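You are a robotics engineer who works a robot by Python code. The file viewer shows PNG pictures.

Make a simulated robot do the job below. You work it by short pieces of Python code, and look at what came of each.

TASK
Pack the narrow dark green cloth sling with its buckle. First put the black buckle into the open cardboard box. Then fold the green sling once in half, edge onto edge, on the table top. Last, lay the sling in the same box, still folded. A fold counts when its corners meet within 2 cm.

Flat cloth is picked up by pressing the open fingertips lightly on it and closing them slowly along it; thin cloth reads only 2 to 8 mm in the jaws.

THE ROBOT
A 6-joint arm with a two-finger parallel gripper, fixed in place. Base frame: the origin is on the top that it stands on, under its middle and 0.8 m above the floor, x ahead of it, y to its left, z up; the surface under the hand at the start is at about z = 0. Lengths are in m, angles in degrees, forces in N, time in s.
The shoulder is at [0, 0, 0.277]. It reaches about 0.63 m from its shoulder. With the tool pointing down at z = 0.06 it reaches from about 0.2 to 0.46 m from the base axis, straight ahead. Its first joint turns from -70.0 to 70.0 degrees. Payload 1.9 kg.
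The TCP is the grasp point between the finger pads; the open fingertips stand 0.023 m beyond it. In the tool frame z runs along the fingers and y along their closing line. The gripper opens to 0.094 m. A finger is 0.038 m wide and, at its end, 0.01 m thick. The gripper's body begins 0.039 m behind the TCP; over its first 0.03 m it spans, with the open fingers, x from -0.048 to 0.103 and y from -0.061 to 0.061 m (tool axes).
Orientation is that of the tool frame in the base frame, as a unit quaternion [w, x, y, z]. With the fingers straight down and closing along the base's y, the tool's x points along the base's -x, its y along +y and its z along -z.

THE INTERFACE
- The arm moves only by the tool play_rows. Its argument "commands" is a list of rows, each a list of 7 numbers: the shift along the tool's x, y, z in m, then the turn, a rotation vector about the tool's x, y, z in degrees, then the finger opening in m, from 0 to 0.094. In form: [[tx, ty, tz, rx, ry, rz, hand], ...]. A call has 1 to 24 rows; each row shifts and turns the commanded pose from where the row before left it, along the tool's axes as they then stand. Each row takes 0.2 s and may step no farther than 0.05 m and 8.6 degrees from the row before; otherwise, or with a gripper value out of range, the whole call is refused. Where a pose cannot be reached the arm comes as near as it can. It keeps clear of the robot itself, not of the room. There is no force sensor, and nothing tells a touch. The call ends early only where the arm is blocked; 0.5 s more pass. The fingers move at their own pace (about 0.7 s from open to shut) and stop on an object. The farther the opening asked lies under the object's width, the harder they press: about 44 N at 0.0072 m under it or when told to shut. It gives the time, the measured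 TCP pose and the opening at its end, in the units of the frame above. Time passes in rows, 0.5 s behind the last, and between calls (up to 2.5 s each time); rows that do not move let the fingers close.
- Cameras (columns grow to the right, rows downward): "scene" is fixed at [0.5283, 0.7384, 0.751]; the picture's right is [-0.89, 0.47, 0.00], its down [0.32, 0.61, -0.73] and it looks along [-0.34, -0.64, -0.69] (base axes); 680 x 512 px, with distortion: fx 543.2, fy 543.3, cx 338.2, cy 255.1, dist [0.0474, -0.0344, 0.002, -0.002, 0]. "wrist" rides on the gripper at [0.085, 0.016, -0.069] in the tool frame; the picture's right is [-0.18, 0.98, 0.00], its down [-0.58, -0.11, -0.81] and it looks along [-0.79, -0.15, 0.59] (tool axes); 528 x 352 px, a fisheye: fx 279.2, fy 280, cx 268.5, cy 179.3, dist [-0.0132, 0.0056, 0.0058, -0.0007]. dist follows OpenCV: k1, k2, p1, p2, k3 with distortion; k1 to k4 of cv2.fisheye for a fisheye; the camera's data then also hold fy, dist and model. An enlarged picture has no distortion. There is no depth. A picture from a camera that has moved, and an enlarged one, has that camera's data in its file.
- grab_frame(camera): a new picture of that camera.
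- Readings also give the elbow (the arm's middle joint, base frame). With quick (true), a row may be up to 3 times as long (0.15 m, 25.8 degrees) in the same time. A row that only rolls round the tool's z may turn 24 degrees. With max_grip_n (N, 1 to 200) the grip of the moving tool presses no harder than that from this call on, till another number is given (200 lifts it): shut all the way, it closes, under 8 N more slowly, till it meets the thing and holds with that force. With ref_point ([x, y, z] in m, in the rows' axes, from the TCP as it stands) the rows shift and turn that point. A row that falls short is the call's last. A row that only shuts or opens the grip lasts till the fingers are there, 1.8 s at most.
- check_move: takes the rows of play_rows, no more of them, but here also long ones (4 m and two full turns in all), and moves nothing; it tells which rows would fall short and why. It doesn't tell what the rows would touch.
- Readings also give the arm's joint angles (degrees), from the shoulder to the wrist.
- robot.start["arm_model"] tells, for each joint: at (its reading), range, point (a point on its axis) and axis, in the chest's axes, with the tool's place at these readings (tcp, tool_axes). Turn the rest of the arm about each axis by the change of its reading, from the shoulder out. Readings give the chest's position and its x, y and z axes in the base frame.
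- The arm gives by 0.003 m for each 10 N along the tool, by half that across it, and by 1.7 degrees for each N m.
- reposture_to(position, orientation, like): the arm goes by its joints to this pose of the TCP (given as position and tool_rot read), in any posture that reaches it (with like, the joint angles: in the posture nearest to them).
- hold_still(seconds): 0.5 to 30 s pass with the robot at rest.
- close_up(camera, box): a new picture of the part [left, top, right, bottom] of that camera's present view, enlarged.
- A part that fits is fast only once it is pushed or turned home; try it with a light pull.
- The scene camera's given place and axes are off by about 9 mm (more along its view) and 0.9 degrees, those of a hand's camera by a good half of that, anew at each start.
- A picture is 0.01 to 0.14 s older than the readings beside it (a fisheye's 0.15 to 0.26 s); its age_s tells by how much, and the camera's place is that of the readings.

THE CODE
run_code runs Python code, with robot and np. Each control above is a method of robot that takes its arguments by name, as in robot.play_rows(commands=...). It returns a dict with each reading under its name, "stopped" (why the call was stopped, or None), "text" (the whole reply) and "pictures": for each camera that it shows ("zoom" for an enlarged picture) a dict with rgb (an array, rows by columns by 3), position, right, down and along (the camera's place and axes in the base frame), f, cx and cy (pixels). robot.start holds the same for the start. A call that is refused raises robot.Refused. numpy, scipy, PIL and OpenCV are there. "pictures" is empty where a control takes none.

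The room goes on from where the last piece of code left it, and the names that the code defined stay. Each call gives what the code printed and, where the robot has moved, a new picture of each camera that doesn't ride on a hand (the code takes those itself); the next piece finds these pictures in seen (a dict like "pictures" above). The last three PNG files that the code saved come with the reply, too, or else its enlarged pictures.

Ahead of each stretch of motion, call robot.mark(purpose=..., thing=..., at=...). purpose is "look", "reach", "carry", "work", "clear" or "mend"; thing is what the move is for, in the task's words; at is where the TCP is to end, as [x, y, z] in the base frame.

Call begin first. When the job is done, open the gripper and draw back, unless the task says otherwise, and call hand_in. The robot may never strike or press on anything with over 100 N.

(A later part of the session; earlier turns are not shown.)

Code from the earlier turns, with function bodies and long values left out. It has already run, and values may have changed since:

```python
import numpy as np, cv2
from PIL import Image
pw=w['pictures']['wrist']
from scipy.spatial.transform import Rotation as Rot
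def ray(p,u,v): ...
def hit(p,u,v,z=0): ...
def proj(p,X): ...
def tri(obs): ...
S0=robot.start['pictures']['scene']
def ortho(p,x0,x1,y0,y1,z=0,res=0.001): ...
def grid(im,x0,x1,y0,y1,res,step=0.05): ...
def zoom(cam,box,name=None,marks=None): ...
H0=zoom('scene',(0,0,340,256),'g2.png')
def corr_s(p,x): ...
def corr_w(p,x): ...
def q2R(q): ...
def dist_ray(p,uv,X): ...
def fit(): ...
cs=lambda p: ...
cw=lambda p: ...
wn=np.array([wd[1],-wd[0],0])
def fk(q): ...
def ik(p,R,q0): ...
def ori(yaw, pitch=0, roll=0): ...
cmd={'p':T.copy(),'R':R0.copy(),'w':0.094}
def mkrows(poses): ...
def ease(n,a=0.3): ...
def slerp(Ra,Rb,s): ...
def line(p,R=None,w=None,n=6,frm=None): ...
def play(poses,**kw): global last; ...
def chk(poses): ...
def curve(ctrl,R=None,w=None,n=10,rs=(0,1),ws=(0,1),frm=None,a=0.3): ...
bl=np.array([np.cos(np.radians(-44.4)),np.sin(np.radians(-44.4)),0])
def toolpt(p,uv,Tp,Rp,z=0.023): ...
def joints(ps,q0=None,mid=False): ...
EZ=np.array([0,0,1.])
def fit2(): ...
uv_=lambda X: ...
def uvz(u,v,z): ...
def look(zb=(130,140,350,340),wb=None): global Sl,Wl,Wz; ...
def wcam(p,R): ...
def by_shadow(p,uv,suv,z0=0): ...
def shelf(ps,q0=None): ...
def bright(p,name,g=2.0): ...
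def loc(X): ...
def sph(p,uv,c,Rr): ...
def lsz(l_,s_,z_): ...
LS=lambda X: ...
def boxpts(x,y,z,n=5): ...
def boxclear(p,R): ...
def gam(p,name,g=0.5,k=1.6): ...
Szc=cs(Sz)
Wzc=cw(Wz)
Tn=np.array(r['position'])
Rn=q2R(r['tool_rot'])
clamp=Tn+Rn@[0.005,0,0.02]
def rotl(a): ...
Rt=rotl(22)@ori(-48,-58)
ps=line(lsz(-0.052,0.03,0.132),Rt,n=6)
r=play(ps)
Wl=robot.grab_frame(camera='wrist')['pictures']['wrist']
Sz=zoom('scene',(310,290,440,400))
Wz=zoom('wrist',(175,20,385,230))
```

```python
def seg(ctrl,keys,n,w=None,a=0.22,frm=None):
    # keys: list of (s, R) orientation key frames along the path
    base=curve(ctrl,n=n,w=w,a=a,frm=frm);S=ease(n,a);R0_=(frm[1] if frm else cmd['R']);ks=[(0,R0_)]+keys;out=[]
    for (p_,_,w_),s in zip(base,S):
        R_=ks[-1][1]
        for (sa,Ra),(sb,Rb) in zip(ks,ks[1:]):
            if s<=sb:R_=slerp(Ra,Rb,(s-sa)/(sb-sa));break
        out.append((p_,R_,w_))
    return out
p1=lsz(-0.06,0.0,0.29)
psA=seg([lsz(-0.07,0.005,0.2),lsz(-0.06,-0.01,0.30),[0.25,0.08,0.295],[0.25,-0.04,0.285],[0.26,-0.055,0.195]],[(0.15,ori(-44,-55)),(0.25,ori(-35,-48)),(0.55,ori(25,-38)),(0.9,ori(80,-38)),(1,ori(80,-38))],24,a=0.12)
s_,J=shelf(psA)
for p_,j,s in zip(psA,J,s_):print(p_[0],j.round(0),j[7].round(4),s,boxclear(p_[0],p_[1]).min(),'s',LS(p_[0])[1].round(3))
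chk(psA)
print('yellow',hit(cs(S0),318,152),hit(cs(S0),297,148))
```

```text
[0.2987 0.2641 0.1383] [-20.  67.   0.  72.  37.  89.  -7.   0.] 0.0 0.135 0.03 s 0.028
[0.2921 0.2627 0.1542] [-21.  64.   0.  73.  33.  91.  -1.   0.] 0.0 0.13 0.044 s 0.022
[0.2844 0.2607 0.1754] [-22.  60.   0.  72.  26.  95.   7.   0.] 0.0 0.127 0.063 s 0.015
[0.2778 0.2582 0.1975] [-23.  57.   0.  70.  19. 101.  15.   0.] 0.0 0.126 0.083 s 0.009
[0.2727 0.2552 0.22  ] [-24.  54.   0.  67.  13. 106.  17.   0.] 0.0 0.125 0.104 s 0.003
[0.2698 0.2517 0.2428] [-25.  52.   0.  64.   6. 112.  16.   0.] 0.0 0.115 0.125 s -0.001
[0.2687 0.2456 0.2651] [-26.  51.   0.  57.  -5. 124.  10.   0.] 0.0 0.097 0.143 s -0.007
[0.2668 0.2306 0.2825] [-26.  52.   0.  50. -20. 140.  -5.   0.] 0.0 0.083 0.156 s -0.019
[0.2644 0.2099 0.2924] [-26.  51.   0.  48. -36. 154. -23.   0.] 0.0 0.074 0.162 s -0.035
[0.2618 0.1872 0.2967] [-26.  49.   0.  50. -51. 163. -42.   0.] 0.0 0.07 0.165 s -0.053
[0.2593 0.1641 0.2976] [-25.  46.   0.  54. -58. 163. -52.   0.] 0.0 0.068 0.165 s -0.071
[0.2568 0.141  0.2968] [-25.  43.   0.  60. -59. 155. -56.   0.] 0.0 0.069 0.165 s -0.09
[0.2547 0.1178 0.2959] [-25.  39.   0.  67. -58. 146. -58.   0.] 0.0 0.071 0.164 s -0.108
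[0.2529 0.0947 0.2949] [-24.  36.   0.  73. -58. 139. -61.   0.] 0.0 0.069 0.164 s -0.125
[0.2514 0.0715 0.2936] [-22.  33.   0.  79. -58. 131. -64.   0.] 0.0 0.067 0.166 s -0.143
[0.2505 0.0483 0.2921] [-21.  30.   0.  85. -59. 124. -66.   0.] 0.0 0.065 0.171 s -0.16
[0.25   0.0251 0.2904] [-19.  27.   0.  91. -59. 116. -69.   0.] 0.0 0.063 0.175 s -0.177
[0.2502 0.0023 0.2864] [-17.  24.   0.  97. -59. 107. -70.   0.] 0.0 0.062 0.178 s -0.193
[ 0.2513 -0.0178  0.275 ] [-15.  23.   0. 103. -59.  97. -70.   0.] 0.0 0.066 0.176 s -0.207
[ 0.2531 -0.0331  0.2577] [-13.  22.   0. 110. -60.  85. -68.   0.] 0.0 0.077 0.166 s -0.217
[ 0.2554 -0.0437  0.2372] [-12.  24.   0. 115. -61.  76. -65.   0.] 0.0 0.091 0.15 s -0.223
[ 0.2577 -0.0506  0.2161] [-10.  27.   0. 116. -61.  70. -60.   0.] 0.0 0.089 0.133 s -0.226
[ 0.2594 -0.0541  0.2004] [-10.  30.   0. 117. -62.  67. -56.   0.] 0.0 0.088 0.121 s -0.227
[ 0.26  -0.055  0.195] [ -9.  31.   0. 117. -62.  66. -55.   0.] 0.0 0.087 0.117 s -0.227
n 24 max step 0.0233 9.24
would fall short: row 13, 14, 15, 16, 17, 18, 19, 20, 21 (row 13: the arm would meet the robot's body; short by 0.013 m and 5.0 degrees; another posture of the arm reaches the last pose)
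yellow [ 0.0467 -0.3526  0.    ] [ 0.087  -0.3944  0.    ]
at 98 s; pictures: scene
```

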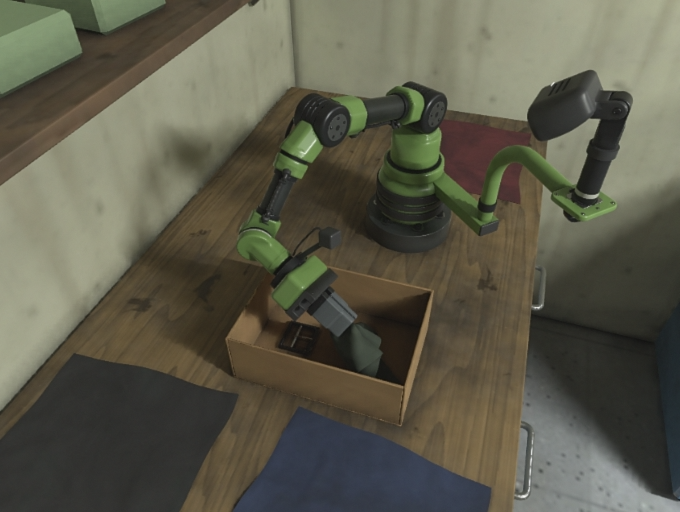

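```python
psA=seg([lsz(-0.07,0.005,0.2),lsz(-0.06,-0.01,0.295),[0.24,0.09,0.292],[0.23,-0.02,0.28],[0.26,-0.055,0.195]],[(0.15,ori(-44,-45)),(0.3,ori(-25,-25)),(0.55,ori(20,-12)),(0.8,ori(62,-16)),(1,ori(80,-33))],24,a=0.12)
s_,J=shelf(psA)
for p_,j,s in zip(psA,J,s_):print(p_[0],j.round(0),j[7].round(4),s,boxclear(p_[0],p_[1]).min(),'s',LS(p_[0])[1].round(3))
chk(psA)
```

```text
[0.2988 0.2641 0.1382] [-20.  66.   0.  73.  37.  88.  -7.   0.] 0.0 0.134 0.03 s 0.028
[0.2923 0.2628 0.1537] [-22.  62.   0.  74.  33.  87.   1.   0.] 0.0 0.129 0.043 s 0.022
[0.2846 0.2607 0.1744] [-24.  57.   0.  75.  26.  88.  12.   0.] 0.0 0.127 0.061 s 0.015
[0.278  0.2583 0.196 ] [-25.  54.   0.  72.  17.  92.  22.   0.] 0.0 0.13 0.081 s 0.009
[0.2729 0.2553 0.218 ] [-27.  50.   0.  70.   8.  96.  24.   0.] 0.0 0.131 0.102 s 0.003
[0.2699 0.2518 0.2403] [-30.  47.   0.  67.  -0. 101.  24.   0.] 0.0 0.12 0.123 s -0.001
[0.2685 0.2456 0.262 ] [-31.  44.   0.  64.  -9. 106.  22.   0.] 0.0 0.115 0.142 s -0.007
[0.2658 0.2309 0.279 ] [-32.  40.   0.  64. -16. 110.  15.   0.] 0.0 0.112 0.155 s -0.019
[0.2621 0.2107 0.2885] [-31.  37.   0.  68. -20. 111.   6.   0.] 0.0 0.106 0.161 s -0.036
[0.2581 0.1888 0.2927] [-30.  33.   0.  73. -23. 109.  -2.   0.] 0.0 0.101 0.163 s -0.055
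[0.254  0.1664 0.2935] [-29.  28.   0.  79. -25. 105.  -9.   0.] 0.0 0.098 0.163 s -0.073
[0.25  0.144 0.293] [-27.  24.   0.  86. -26. 101. -16.   0.] 0.0 0.094 0.163 s -0.092
[0.2463 0.1216 0.2922] [-26.  20.   0.  92. -27.  95. -23.   0.] 0.0 0.09 0.164 s -0.111
[0.2428 0.0991 0.2911] [-23.  18.   0.  96. -29.  94. -32.   0.] 0.0 0.082 0.162 s -0.129
[0.2397 0.0766 0.2897] [-20.  16.   0. 100. -31.  92. -41.   0.] 0.0 0.073 0.163 s -0.148
[0.2369 0.0541 0.2879] [-17.  14.   0. 103. -33.  90. -50.   0.] 0.0 0.065 0.167 s -0.166
[0.2347 0.0315 0.2855] [-14.  13.   0. 106. -35.  87. -58.   0.] 0.0 0.057 0.171 s -0.183
[0.2346 0.0099 0.2787] [-11.  12.   0. 110. -36.  82. -66.   0.] 0.0 0.051 0.17 s -0.199
[ 0.2372 -0.0088  0.2661] [ -8.  13.   0. 112. -38.  77. -69.   0.] 0.0 0.05 0.165 s -0.21
[ 0.2417 -0.0241  0.25  ] [ -7.  16.   0. 114. -42.  73. -68.   0.] 0.0 0.058 0.159 s -0.218
[ 0.2474 -0.0367  0.2319] [ -7.  20.   0. 116. -47.  68. -66.   0.] 0.0 0.072 0.152 s -0.223
[ 0.2536 -0.0467  0.2135] [ -7.  24.   0. 117. -52.  64. -62.   0.] 0.0 0.081 0.139 s -0.226
[ 0.2583 -0.053   0.1997] [ -7.  28.   0. 118. -56.  62. -59.   0.] 0.0 0.082 0.126 s -0.227
[ 0.26  -0.055  0.195] [ -7.  29.   0. 118. -58.  61. -58.   0.] 0.0 0.082 0.122 s -0.227
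n 24 max step 0.0228 8.54
every row is in reach
at 98 s; pictures: scene
```

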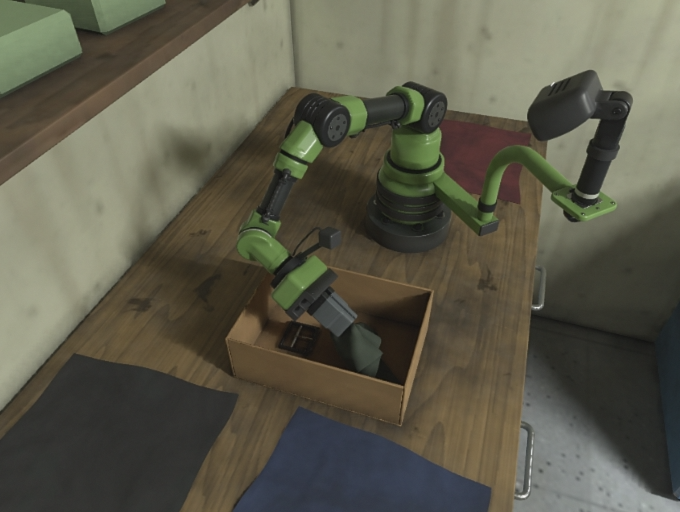

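```python
robot.mark(purpose='mend',thing='green sling',at=[0.24,-0.27,0.03])
r=play(psA)
look(zb=(220,120,400,300))
bright(Sl,'g0.png',1.6)
```

```text
t 103.7 pos [0.2582, -0.0553, 0.1935] err [-0.0018 -0.0003 -0.0015] rot err [ 0.27  0.22 -0.31] w 0.0038 q [-7.0, 29.0, 0.0, 118.0, -57.3, 60.8, -57.9] stopped None
at 104 s; pictures: scene, w0.png, g0.png
```

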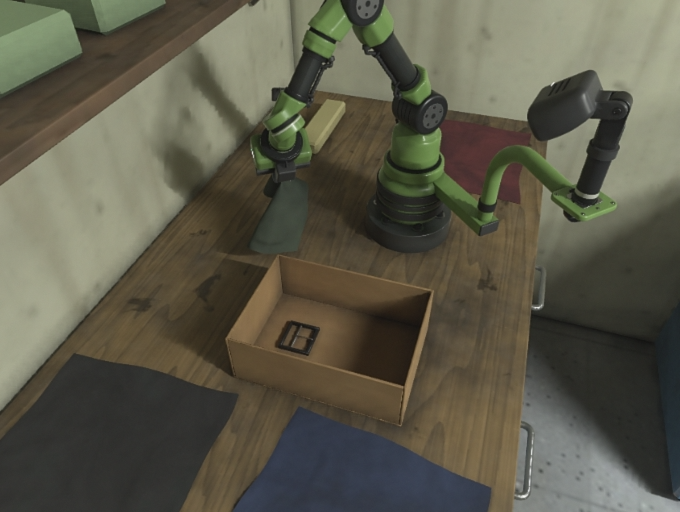

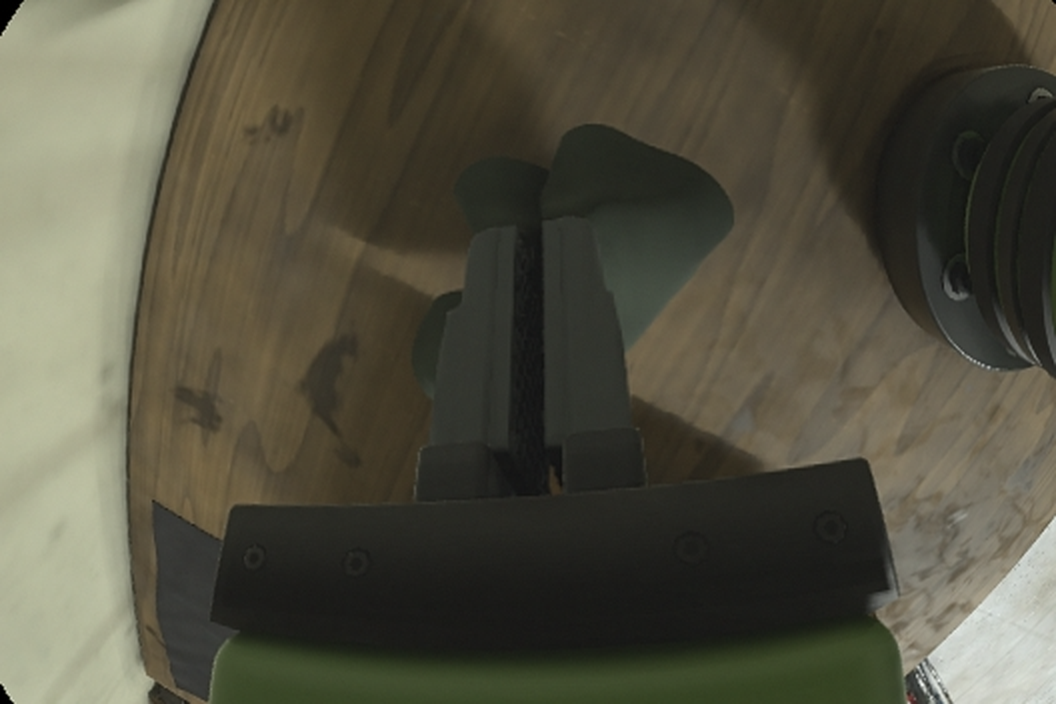

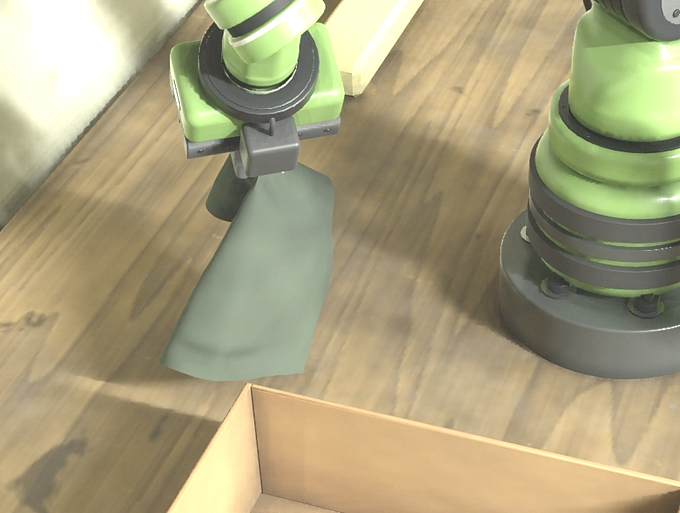

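```python
ps=seg([[0.345,-0.05,0.188],[0.335,-0.10,0.14],[0.285,-0.15,0.085],[0.262,-0.215,0.045]],[(0.25,ori(84,-30)),(0.6,ori(86,-15)),(1,ori(84,-3))],18,a=0.18)
s_,J=shelf(ps)
for p_,j,s in zip(ps,J,s_):print(p_[0],j.round(0),j[7].round(4),s)
chk(ps)
```

```text
[ 0.2649 -0.0547  0.1946] [ -7.  30.   0. 116. -57.  61. -59.   0.] 0.0 0.08
[ 0.2778 -0.0543  0.1932] [ -7.  31.   0. 113. -57.  62. -62.   0.] 0.0 0.075
[ 0.2955 -0.0543  0.1907] [ -6.  34.   0. 108. -56.  63. -65.   0.] 0.0 0.069
[ 0.3141 -0.0559  0.1865] [ -5.  37.   0. 102. -55.  64. -69.   0.] 0.0 0.063
[ 0.3312 -0.0605  0.1795] [ -4.  41.   0.  97. -55.  64. -72.   0.] 0.0 0.057
[ 0.3402 -0.0714  0.1675] [ -1.  43.   0.  95. -52.  60. -75.   0.] 0.0 0.049
[ 0.3372 -0.0849  0.1543] [  3.  44.   0.  97. -49.  54. -76.   0.] 0.0 0.042
[ 0.3313 -0.0978  0.1414] [  6.  44.   0.  99. -47.  48. -77.   0.] 0.0 0.035
[ 0.3233 -0.1098  0.1289] [ 10.  45.   0. 101. -44.  43. -79.   0.] 0.0 0.029
[ 0.3138 -0.1211  0.1167] [ 13.  46.   0. 104. -41.  37. -81.   0.] 0.0 0.026
[ 0.3035 -0.1323  0.105 ] [ 17.  47.   0. 106. -39.  32. -83.   0.] 0.0 0.024
[ 0.2944 -0.1449  0.0938] [ 20.  48.   0. 107. -36.  28. -86.   0.] 0.0 0.02
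[ 0.2863 -0.1585  0.083 ] [ 24.  50.   0. 107. -33.  25. -91.   0.] 0.0 0.018
[ 0.2791 -0.1728  0.0726] [ 28.  52.   0. 105. -28.  24. -98.   0.] 0.0 0.02
[ 0.2725 -0.1877  0.0624] [  32.   54.    0.  104.  -23.   23. -106.    0.] 0.0 0.025
[ 0.2669 -0.2017  0.0533] [  35.   57.    0.  101.  -18.   23. -114.    0.] 0.0 0.032
[ 0.2632 -0.2116  0.0471] [  37.   58.    0.   99.  -14.   24. -120.    0.] 0.0 0.038
[ 0.262 -0.215  0.045] [  38.   59.    0.   98.  -13.   25. -122.    0.] 0.0 0.04
n 18 max step 0.0192 2.76
every row is in reach
at 104 s; pictures: scene
```

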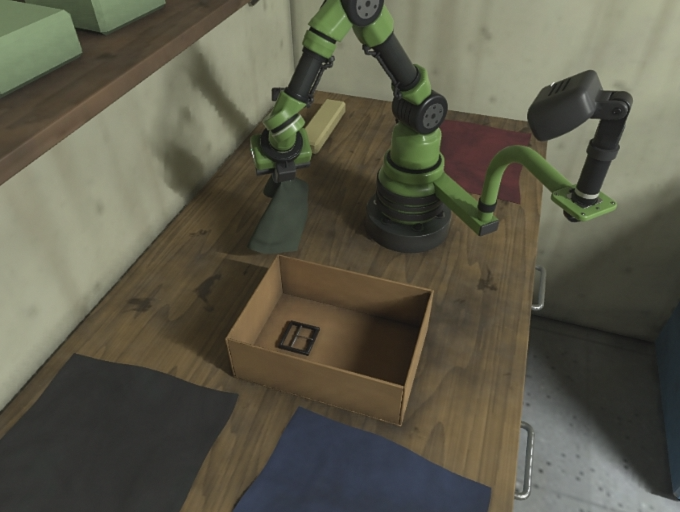

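```python
r=play(ps)
look(zb=(190,150,340,280))
bright(Sl,'g0.png',1.7)
bright(dict(rgb=cv2.resize(Wl['rgb'],(1056,704),interpolation=cv2.INTER_CUBIC)),'w0.png',1.6)
```

```text
t 108.1 pos [0.2602, -0.2139, 0.0452] err [-0.0018  0.0011  0.0002] rot err [-0.    0.08 -0.25] w 0.0038 q [38.1, 58.8, 0.0, 98.9, -13.5, 24.2, -121.2] stopped None
at 108 s; pictures: scene, g0.png, w0.png
```

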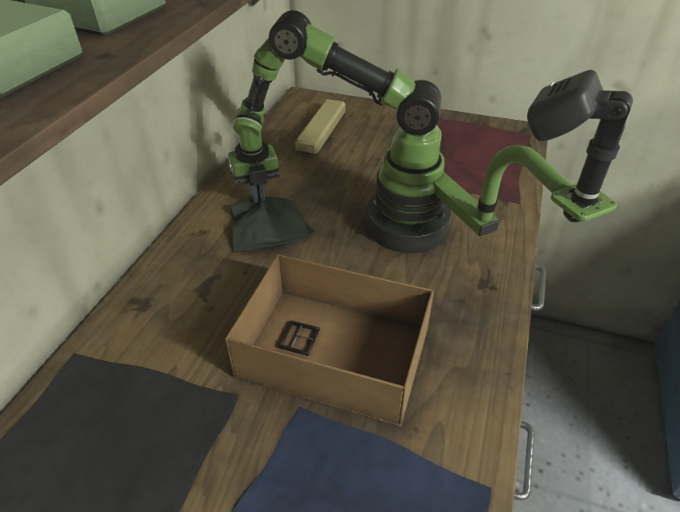

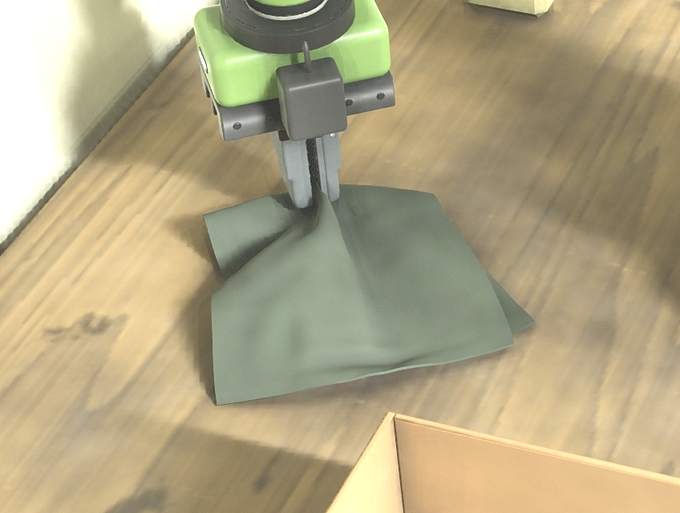

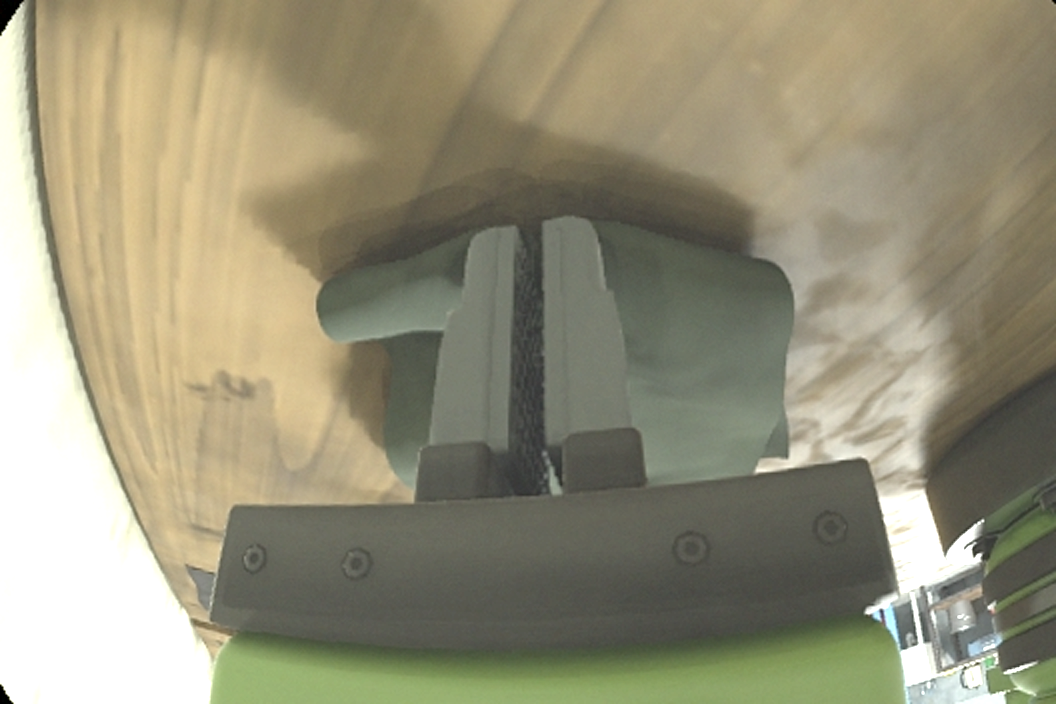

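```python
Slc=cs(Sl)
for n_,uv,zz in [('B',(513,343),0.008),('C',(535,322),0.003),('crease',(217,404),0.01)]:print(n_,hit(Slc,*uv,zz))
ps=seg([[0.24,-0.232,0.04],[0.218,-0.265,0.034]],[(1,ori(86,0))],8)
s_,J=shelf(ps);print(s_.min(),J[:,7].max(),J[-1].round(0))
r=play(ps)
look(zb=(205,145,345,265))
bright(Sl,'g0.png',1.7)
bright(dict(rgb=cv2.resize(Wl['rgb'],(1056,704),interpolation=cv2.INTER_CUBIC)),'w0.png',1.6)
```

```text
B [ 0.2073 -0.0515  0.008 ]
C [ 0.1874 -0.0673  0.003 ]
crease [ 0.3631 -0.0743  0.01  ]
0.041 3.1963639162810737e-09 [  51.   62.    0.   94.   -7.   28. -144.    0.]
t 110.2 pos [0.2166, -0.2651, 0.033] err [-0.0014 -0.0001 -0.001 ] rot err [-0.24  0.09 -0.13] w 0.0038 q [50.6, 61.9, 0.0, 94.7, -7.3, 27.0, -143.0] stopped None
at 110 s; pictures: scene, g0.png, w0.png
```

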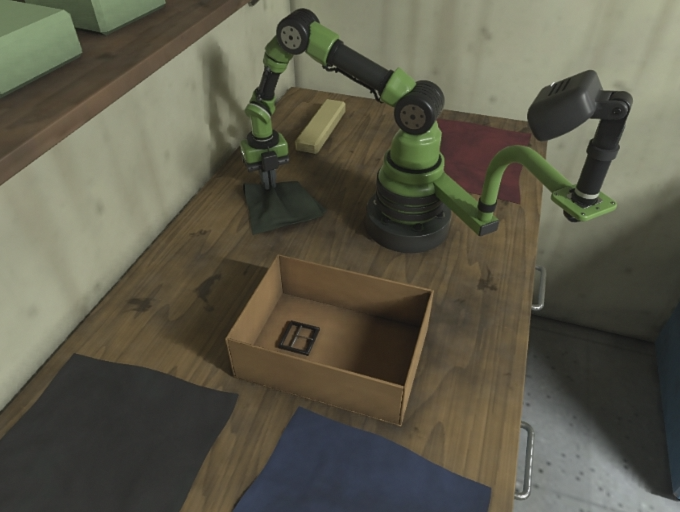

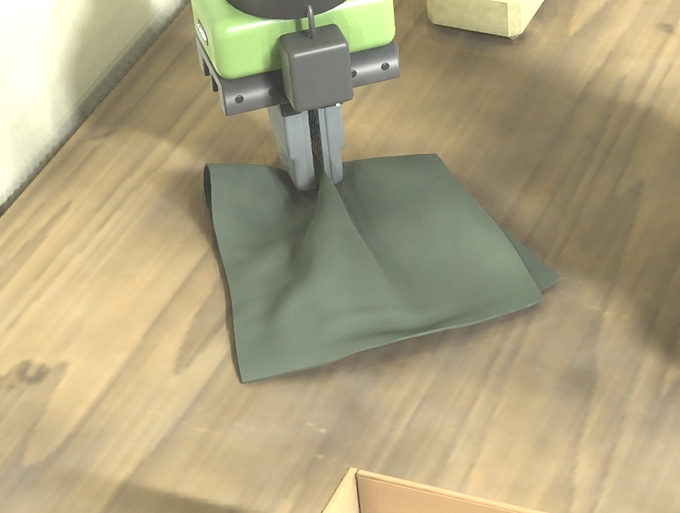

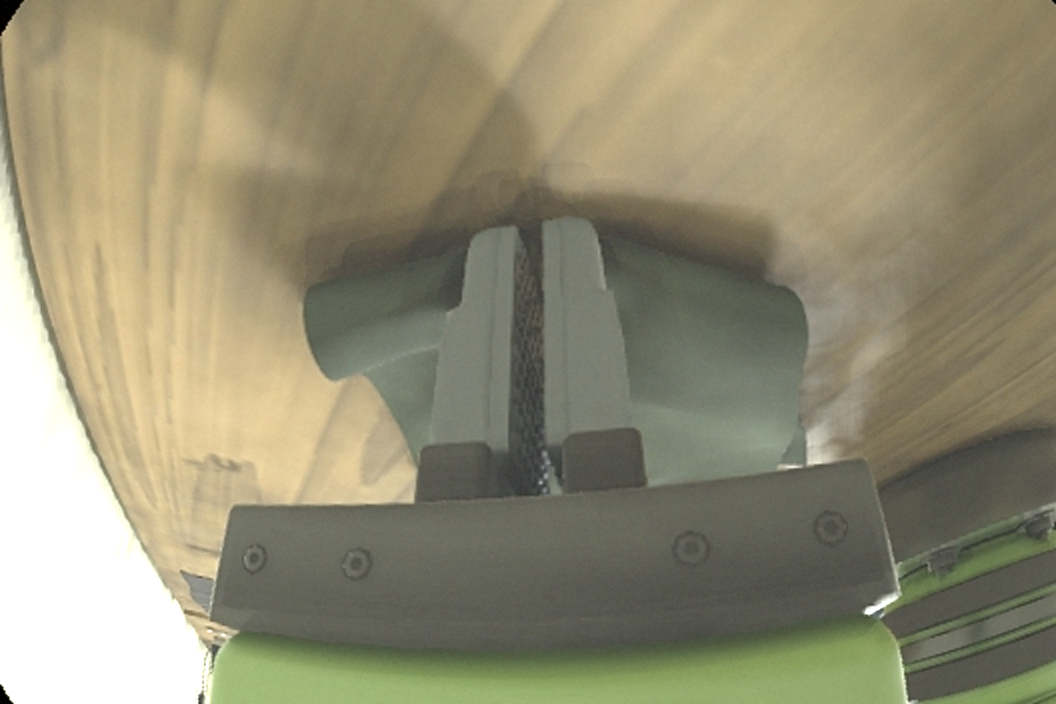

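```python
Sz=zoom('scene',(243,190,333,240));bright(Sz,'g1.png',2.2)
Slc=cs(Sl)
Bn=hit(Slc,543,299,0.006);Cn=hit(Slc,562,277,0.003);An=hit(Slc,243,381,0.004)
print('B',Bn,'C',Cn,'A',An,'C-B',Cn-Bn,np.linalg.norm(An-Bn),np.degrees(np.arctan2(*(An-Bn)[[1,0]])))
print('fold ends',hit(Slc,437,154,0.018),hit(Slc,206,165,0.018))
```

```text
B [ 0.1495 -0.1074  0.006 ] C [ 0.1312 -0.1229  0.003 ] A [ 0.3085 -0.1181  0.004 ] C-B [-0.0182 -0.0155 -0.003 ] 0.15942040970063512 -3.852031193779391
fold ends [ 0.153 -0.234  0.018] [ 0.2688 -0.2813  0.018 ]
at 110 s; pictures: g1.png
```

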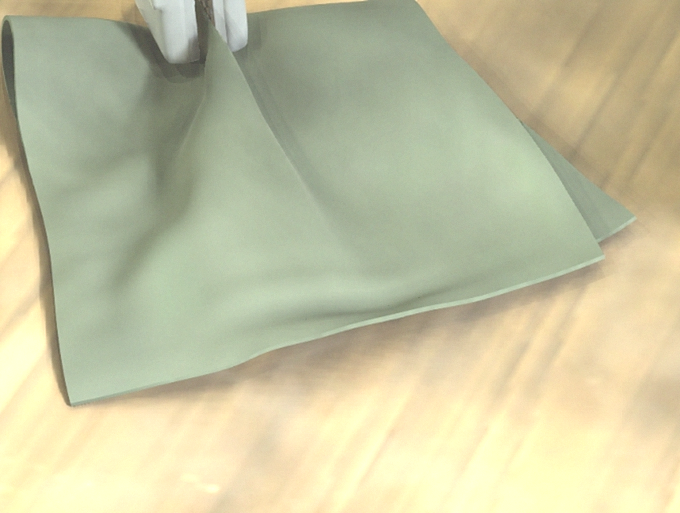

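```python
tcp_,R_,P=fk(r['joint angles']);print(P[3],r['elbow'],P[4],P[5])
Ez=zoom('scene',(230,0,370,120));Ec=cs(Ez);im=Ez['rgb'].copy()
for c,rad,col in [(P[3],0.05,(255,0,0)),(P[4],0.037,(255,255,0)),(P[5],0.05,(0,255,255)),(P[4]-0.3*(P[5]-P[4]),0.037,(255,0,255))]:
    u,v=proj(Ec,c)[0];cv2.circle(im,(int(u),int(v)),int(rad*Ec['f']/np.linalg.norm(c-Ec['position'])*1.12),col,1)
Image.fromarray(im).save('g0.png')
H=cs(H0);Pw=cw(pw)
w1,w2=hit(H,280,510),hit(H,577,175);wd=(w1-w2)/np.linalg.norm(w1-w2);wn2=np.array([wd[1],-wd[0],0]);print(wn2,wn,wn2@w1,wn@w1)
zs=[Pw['position'][2]+0.16*(lambda d:d[2]/(d@wn2))(ray(Pw,u/2,v/2)) for u,v in[(0,605),(200,672)]];print(zs)
for uv in [(0,375),(250,190),(500,8)]:
    X=hit(H,*uv,np.mean(zs));print(X,X@wn)
for xy in [(0.229,-0.13),(0.25,-0.158),(0.265,-0.157),(0.28,-0.12)]:
    print(xy,[(shelf([(np.array([*xy,z_]),ori(-8),0)],[30,50,0,110,0,20,-10])[0][0],shelf([(np.array([*xy,z_]),ori(-8),0)],[30,50,0,110,0,20,-10])[1][0][5].round(0)) for z_ in (0.024,0.06,0.09,0.12,0.16)])
```

```text
[ 0.152  -0.1841  0.3772] [0.15, -0.1864, 0.3772] [ 0.1824 -0.2213  0.3274] [ 0.2171 -0.2635  0.2011]
[ 0.7035 -0.7107  0.    ] [ 0.7011 -0.713   0.    ] 0.48839028199826384 0.4875165800574657
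[np.float64(0.479544457004775), np.float64(0.48002760416931783)]
[0.6207 0.2786 0.4798] 0.23655677319685506
[0.4936 0.1541 0.4798] 0.23615438019794036
[ 0.2764 -0.0545  0.4798] 0.2326759813321364
(0.229, -0.13) [(np.float64(0.038), np.float64(2.0)), (np.float64(0.014), np.float64(9.0)), (np.float64(0.011), np.float64(15.0)), (np.float64(0.012), np.float64(22.0)), (np.float64(0.023), np.float64(34.0))]
(0.25, -0.158) [(np.float64(0.044), np.float64(12.0)), (np.float64(0.018), np.float64(18.0)), (np.float64(0.008), np.float64(23.0)), (np.float64(0.005), np.float64(30.0)), (np.float64(0.007), np.float64(40.0))]
(0.265, -0.157) [(np.float64(0.047), np.float64(16.0)), (np.float64(0.022), np.float64(21.0)), (np.float64(0.01), np.float64(27.0)), (np.float64(0.005), np.float64(33.0)), (np.float64(0.005), np.float64(43.0))]
(0.28, -0.12) [(np.float64(0.048), np.float64(15.0)), (np.float64(0.025), np.float64(20.0)), (np.float64(0.016), np.float64(26.0)), (np.float64(0.011), np.float64(32.0)), (np.float64(0.013), np.float64(42.0))]
at 110 s; pictures: g0.png
```

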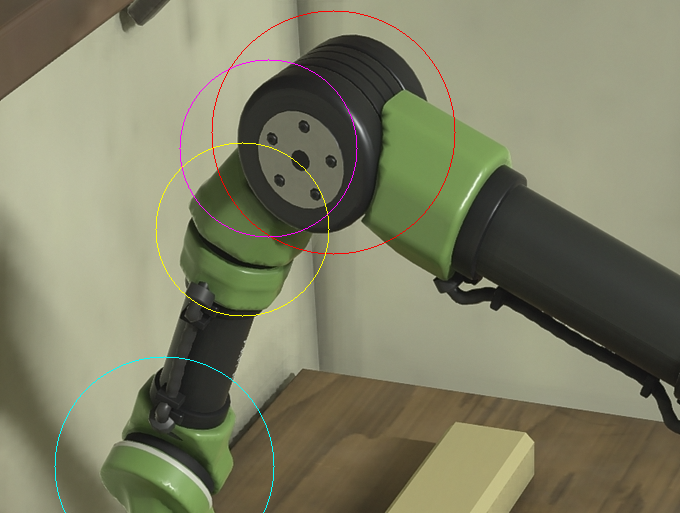

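```python
ps=seg([[0.228,-0.28,0.033],[0.246,-0.29,0.029]],[(1,ori(76,0))],7)
s_,J=shelf(ps);print(s_.min(),J[:,7].max(),J[-1].round(0))
r=play(ps)
look(zb=(205,145,345,265))
bright(Sl,'g0.png',1.7)
```

```text
0.054 4.0437082614092694e-10 [  50.   68.    0.   78.  -10.   39. -136.    0.]
t 112.2 pos [0.2441, -0.2899, 0.0301] err [-0.0019  0.0001  0.0011] rot err [ 0.02  0.16 -0.06] w 0.0038 q [49.8, 67.7, 0.0, 78.9, -10.1, 38.8, -135.6] stopped None
at 112 s; pictures: scene, w0.png, g0.png
```

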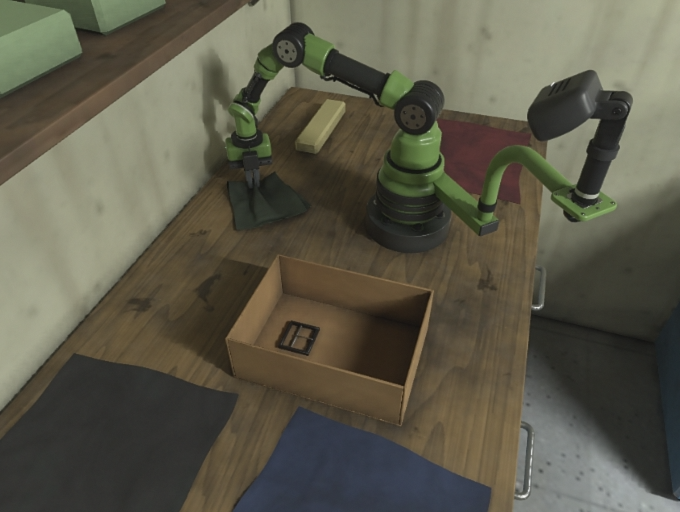

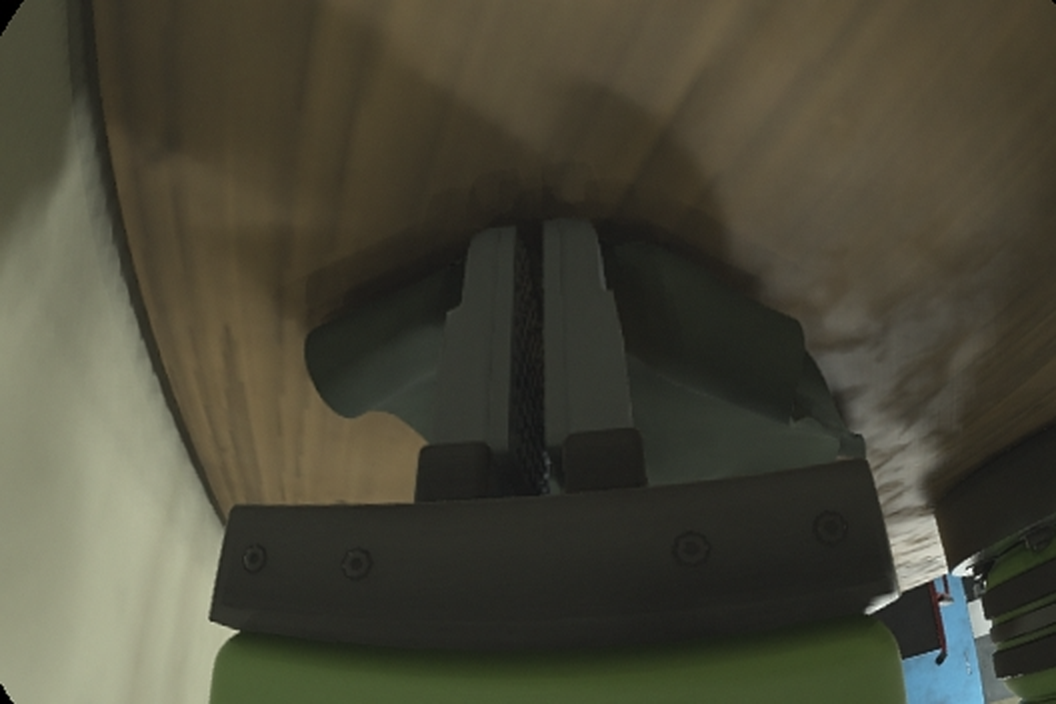

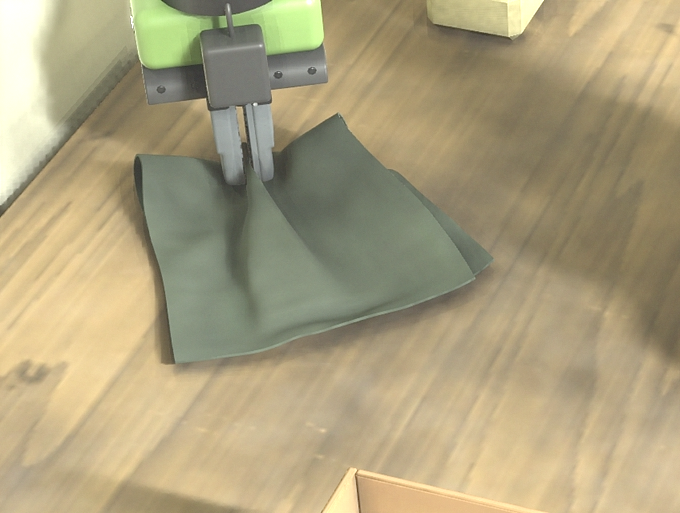

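```python
Slc=cs(Sl)
Bn=hit(Slc,474,279,0.006);Cn=hit(Slc,493,260,0.003);An=hit(Slc,174,362,0.004)
ey=np.degrees(np.arctan2(*(An-Bn)[[1,0]]));print(An,Bn,Cn,Cn-Bn,ey)
p=cmd['p'].copy();Rr=cmd['R']
ps=[]
for zz,w_ in [(0.0265,0.008),(0.0258,0.016),(0.0256,0.024),(0.0254,0.032),(0.0252,0.04),(0.0254,0.046)]:
    ps.append((np.array([p[0],p[1],zz]),Rr,w_))
ps.append((np.array([p[0],p[1],0.0257]),Rr,0.046))
robot.mark(purpose='clear',thing='green sling',at=[float(p[0]),float(p[1]),0.07])
r=play(ps)
mid=(An+Bn)/2;ex=np.array([np.cos(np.radians(ey)),np.sin(np.radians(ey)),0]);en=np.array([-ex[1],ex[0],0])
hv=mid-0.012*en;hv[2]=0.062
ps=curve([[p[0],p[1],0.075],[(p[0]+hv[0])/2,(p[1]+hv[1])/2,0.078],hv],ori(ey),w=0.04,n=16,rs=(0.15,1),a=0.18)
s_,J=shelf(ps);print(s_,J[:,7].max(),J[-1].round(0),np.linalg.norm(np.array(mkrows(ps))[:,3:6],axis=1).max())
```

```text
[ 0.3342 -0.1475  0.004 ] [ 0.1743 -0.1386  0.006 ] [ 0.1573 -0.1523  0.003 ] [-0.017  -0.0138 -0.003 ] -3.186004543410992
t 113.9 pos [0.2436, -0.2907, 0.0257] err [-0.0024 -0.0007  0.    ] rot err [-0.03  0.41  0.03] w 0.0457 q [49.8, 68.4, 0.0, 78.5, -10.3, 38.6, -135.4] stopped None
[0.078 0.07  0.06  0.05  0.04  0.032 0.027 0.023 0.021 0.019 0.018 0.017
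 0.017 0.017 0.018 0.018] 9.692326769708692e-09 [ 32.  52.   0. 112.  -5.  18. -33.   0.] 8.326354800913183
at 114 s; pictures: scene
```

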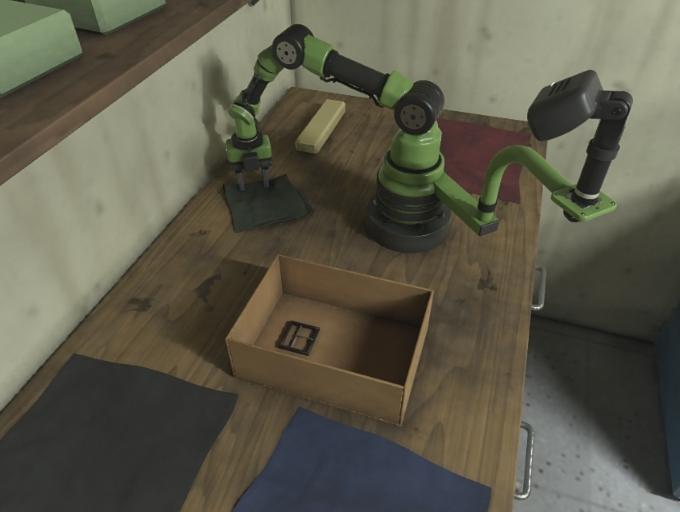

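```python
robot.mark(purpose='mend',thing='green sling',at=[float(hv[0]),float(hv[1]),0.026])
r=play(ps)
look(zb=(205,150,335,250))
bright(Sl,'g0.png',1.7)
bright(dict(rgb=cv2.resize(Wl['rgb'],(1056,704),interpolation=cv2.INTER_CUBIC)),'w0.png',1.5)
Wz=zoom('wrist',(170,10,390,230));bright(Wz,'g1.png',1.6)
```

```text
t 117.5 pos [0.2527, -0.1558, 0.0605] err [-0.0009 -0.0008 -0.0015] rot err [ 0.01  0.23 -0.14] w 0.0406 q [31.8, 52.0, 0.0, 112.3, -5.4, 18.5, -32.4] stopped None
at 117 s; pictures: scene, g0.png, w0.png, g1.png
```

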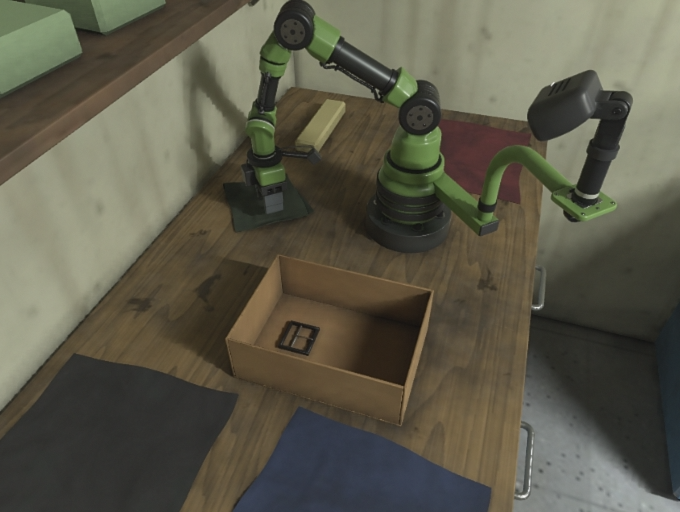

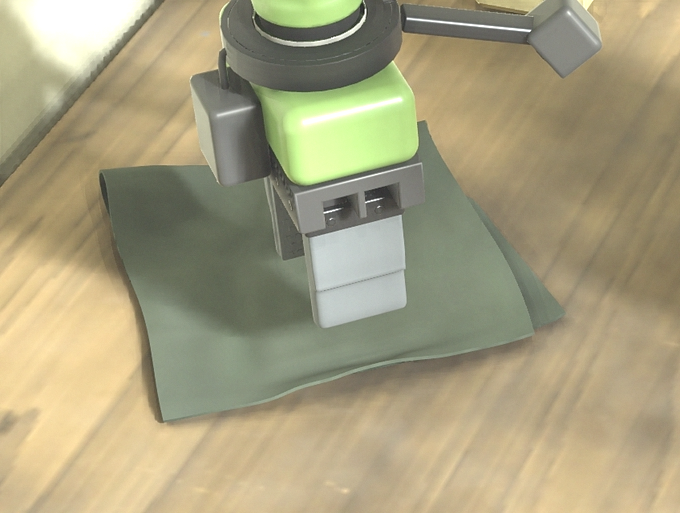

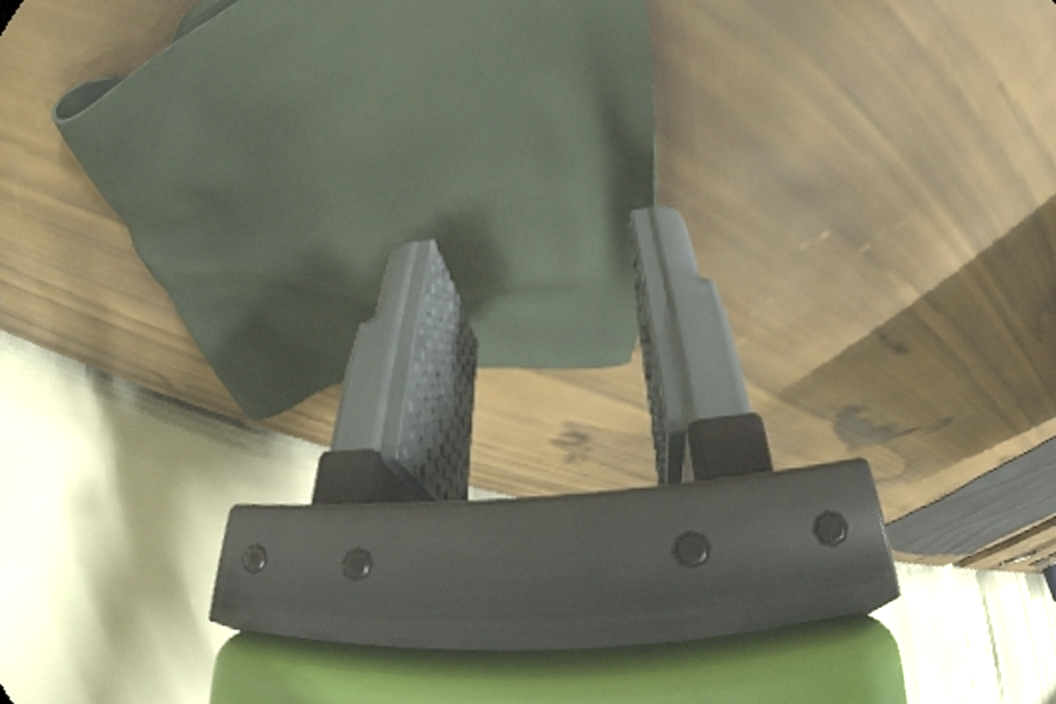

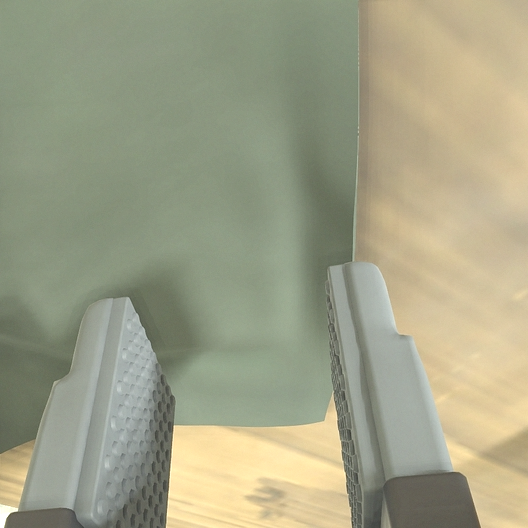

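```python
Slc=cs(Sl);Wlc=cw(Wl);Wzc=cw(Wz)
Bn=hit(Slc,534,334,0.005);Cn=hit(Slc,566,315,0.002);An=hit(Slc,163,419,0.003)
print('A',An,'B',Bn,'C',Cn,'C-B',Cn-Bn)
print('A wrist',hit(Wlc,628/2,362/2,0.003))
print('C edge',hit(Slc,535,329,0.002),'C side',hit(Slc,470,197,0.002))
print('fold ends',tri([(Slc,100,170),(Wlc,255/2,420/2)]),tri([(Slc,425,121),(Wlc,55/2,117/2)]))
print('edge pts',[hit(Wzc,u,v,0.007) for u,v in[(359,0),(358,130),(354,255)]])
print('lip',[hit(Slc,u,v,zz) for u,v in[(290,391),(350,371),(410,358)] for zz in (0.005,0.01)])
B=(0.12,0.38,-0.35,-0.09)
o1=grid(ortho(Slc,*B,z=0.004,res=.0004),*B,0.0004,0.02);gam(dict(rgb=o1),'o1.png',0.8,2.2)
Sz=zoom('scene',(226,198,316,238));bright(Sz,'g1.png',2.2)
```

```text
A [ 0.3375 -0.143   0.003 ] B [ 0.178  -0.1225  0.005 ] C [ 0.1587 -0.1318  0.002 ] C-B [-0.0192 -0.0092 -0.003 ]
A wrist [ 0.3353 -0.1433  0.003 ]
C edge [ 0.1747 -0.129   0.002 ] C side [ 0.1615 -0.2305  0.002 ]
fold ends (array([ 0.3125, -0.295 ,  0.0227]), array([0.0016, 0.0016])) (array([ 0.1705, -0.2554,  0.0296]), array([0.0015, 0.0015]))
edge pts [array([ 0.2019, -0.1214,  0.007 ]), array([ 0.2255, -0.1231,  0.007 ]), array([ 0.2582, -0.1262,  0.007 ])]
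lip [array([ 0.2847, -0.1339,  0.005 ]), array([ 0.2864, -0.128 ,  0.01  ]), array([ 0.2575, -0.1348,  0.005 ]), array([ 0.2593, -0.1289,  0.01  ]), array([ 0.2316, -0.1315,  0.005 ]), array([ 0.2336, -0.1256,  0.01  ])]
at 117 s; pictures: o1.png, g1.png
```

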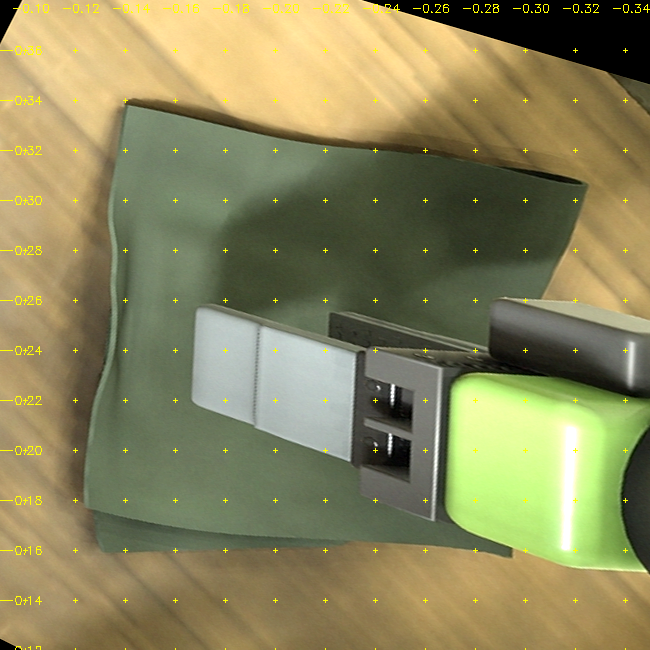

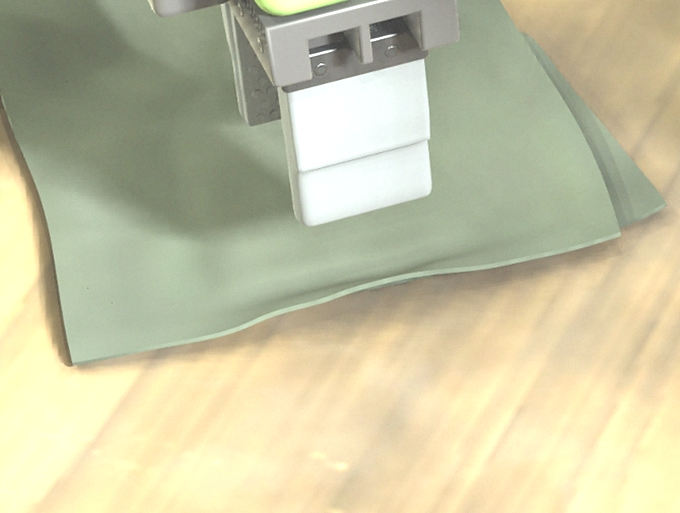

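```python
ey=-7.0;ex=np.array([np.cos(np.radians(ey)),np.sin(np.radians(ey)),0]);en=np.array([-ex[1],ex[0],0])
E0=np.array([0.259,-0.127,0]);bias=np.array([0.0013,0.0005,0])
g=E0-0.016*en+bias
ps=curve([g+0.045*EZ,g+0.0248*EZ],ori(ey),w=0.046,n=5,ws=(0,0.4),rs=(0,0.5))
ps+=[(ps[-1][0]-0.0002*EZ,ps[-1][1],0.046)]
ps+=line(g+np.array([-0.02,-0.003,0.0246]),ori(ey+2),n=6,frm=ps[-1])
J=joints(ps);print(J[:,4:].round(1))
r=play(ps)
look(zb=(205,150,335,250))
bright(Sl,'g0.png',1.7)
bright(dict(rgb=cv2.resize(Wl['rgb'],(1056,704),interpolation=cv2.INTER_CUBIC)),'w0.png',1.5)
```

```text
[[ -4.4  17.6 -31.4   0. ]
 [ -4.   15.9 -27.8   0. ]
 [ -3.6  14.2 -25.9   0. ]
 [ -3.2  12.6 -25.1   0. ]
 [ -3.   11.9 -24.9   0. ]
 [ -3.   11.9 -24.9   0. ]
 [ -2.9  11.5 -25.2   0. ]
 [ -2.6  10.5 -25.9   0. ]
 [ -2.4   9.5 -26.6   0. ]
 [ -2.1   8.5 -27.3   0. ]
 [ -1.9   7.6 -28.    0. ]
 [ -1.8   7.2 -28.3   0. ]]
t 120.2 pos [0.2384, -0.1457, 0.026] err [ 0.     -0.0003  0.0014] rot err [-0.35 -0.1  -0.04] w 0.0455 q [31.3, 58.5, 0.0, 115.4, -4.3, 6.7, -25.4] stopped None
at 120 s; pictures: scene, g0.png, w0.png
```

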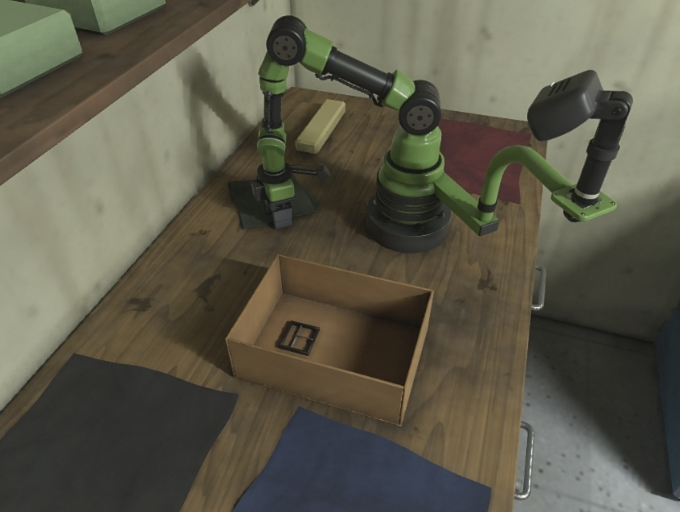

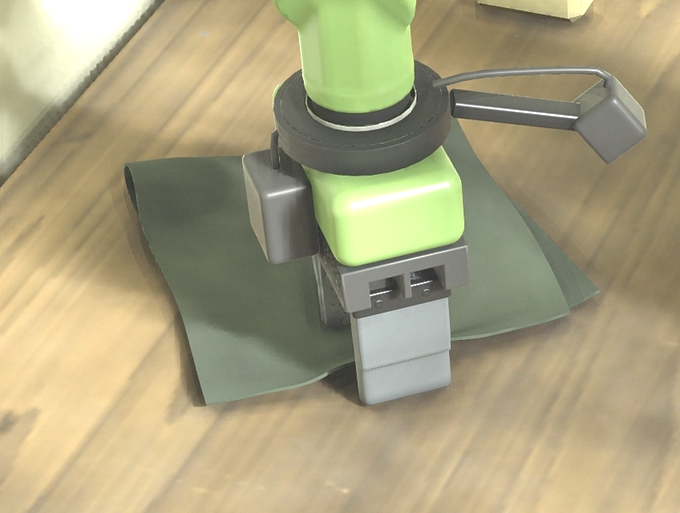

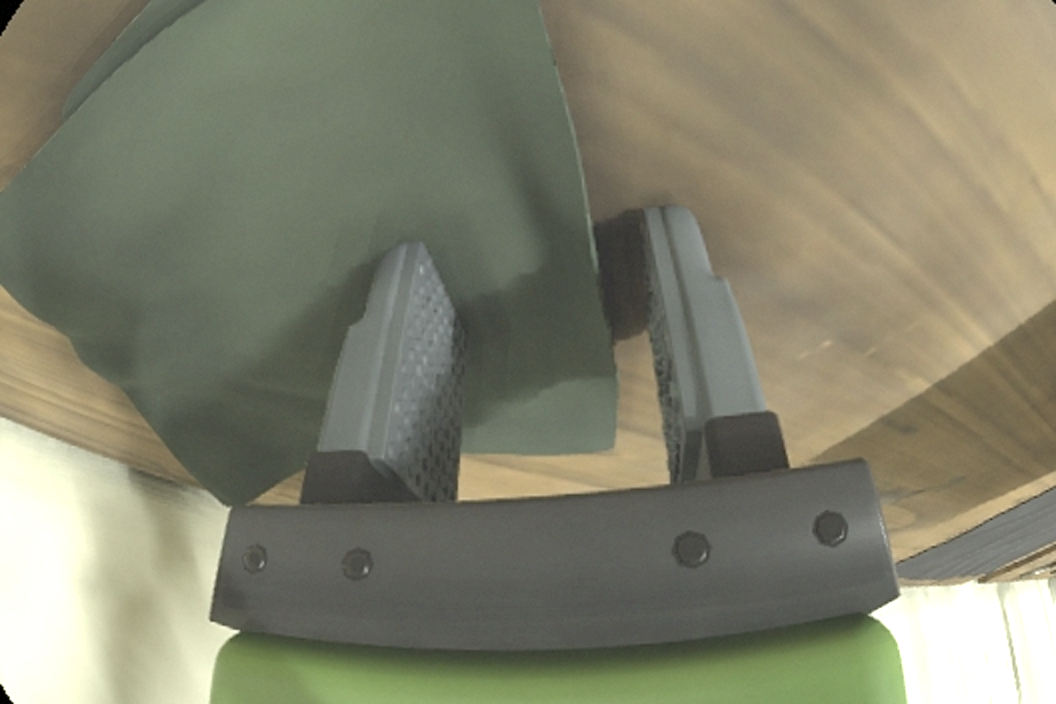

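```python
p=cmd['p'].copy()
ps=line(p+np.array([0.047,0.02,0]),ori(-5),n=8)
J=joints(ps);print(J[-1].round(1))
r=play(ps)
look(zb=(205,160,335,260))
bright(Sl,'g0.png',1.7)
Wz=zoom('wrist',(190,10,400,220));bright(Wz,'g1.png',1.6)
Sz=zoom('scene',(220,205,310,255));bright(Sz,'g2.png',2.0)
```

```text
[ 23.8  60.9   0.  104.5  -4.2  16.9 -23.    0. ]
t 122.4 pos [0.2834, -0.1251, 0.0259] err [-0.002   0.0003  0.0013] rot err [-0.34  0.01 -0.16] w 0.0457 q [23.7, 60.7, 0.0, 104.9, -5.8, 16.5, -21.2] stopped None
at 122 s; pictures: scene, g0.png, g1.png, g2.png
```

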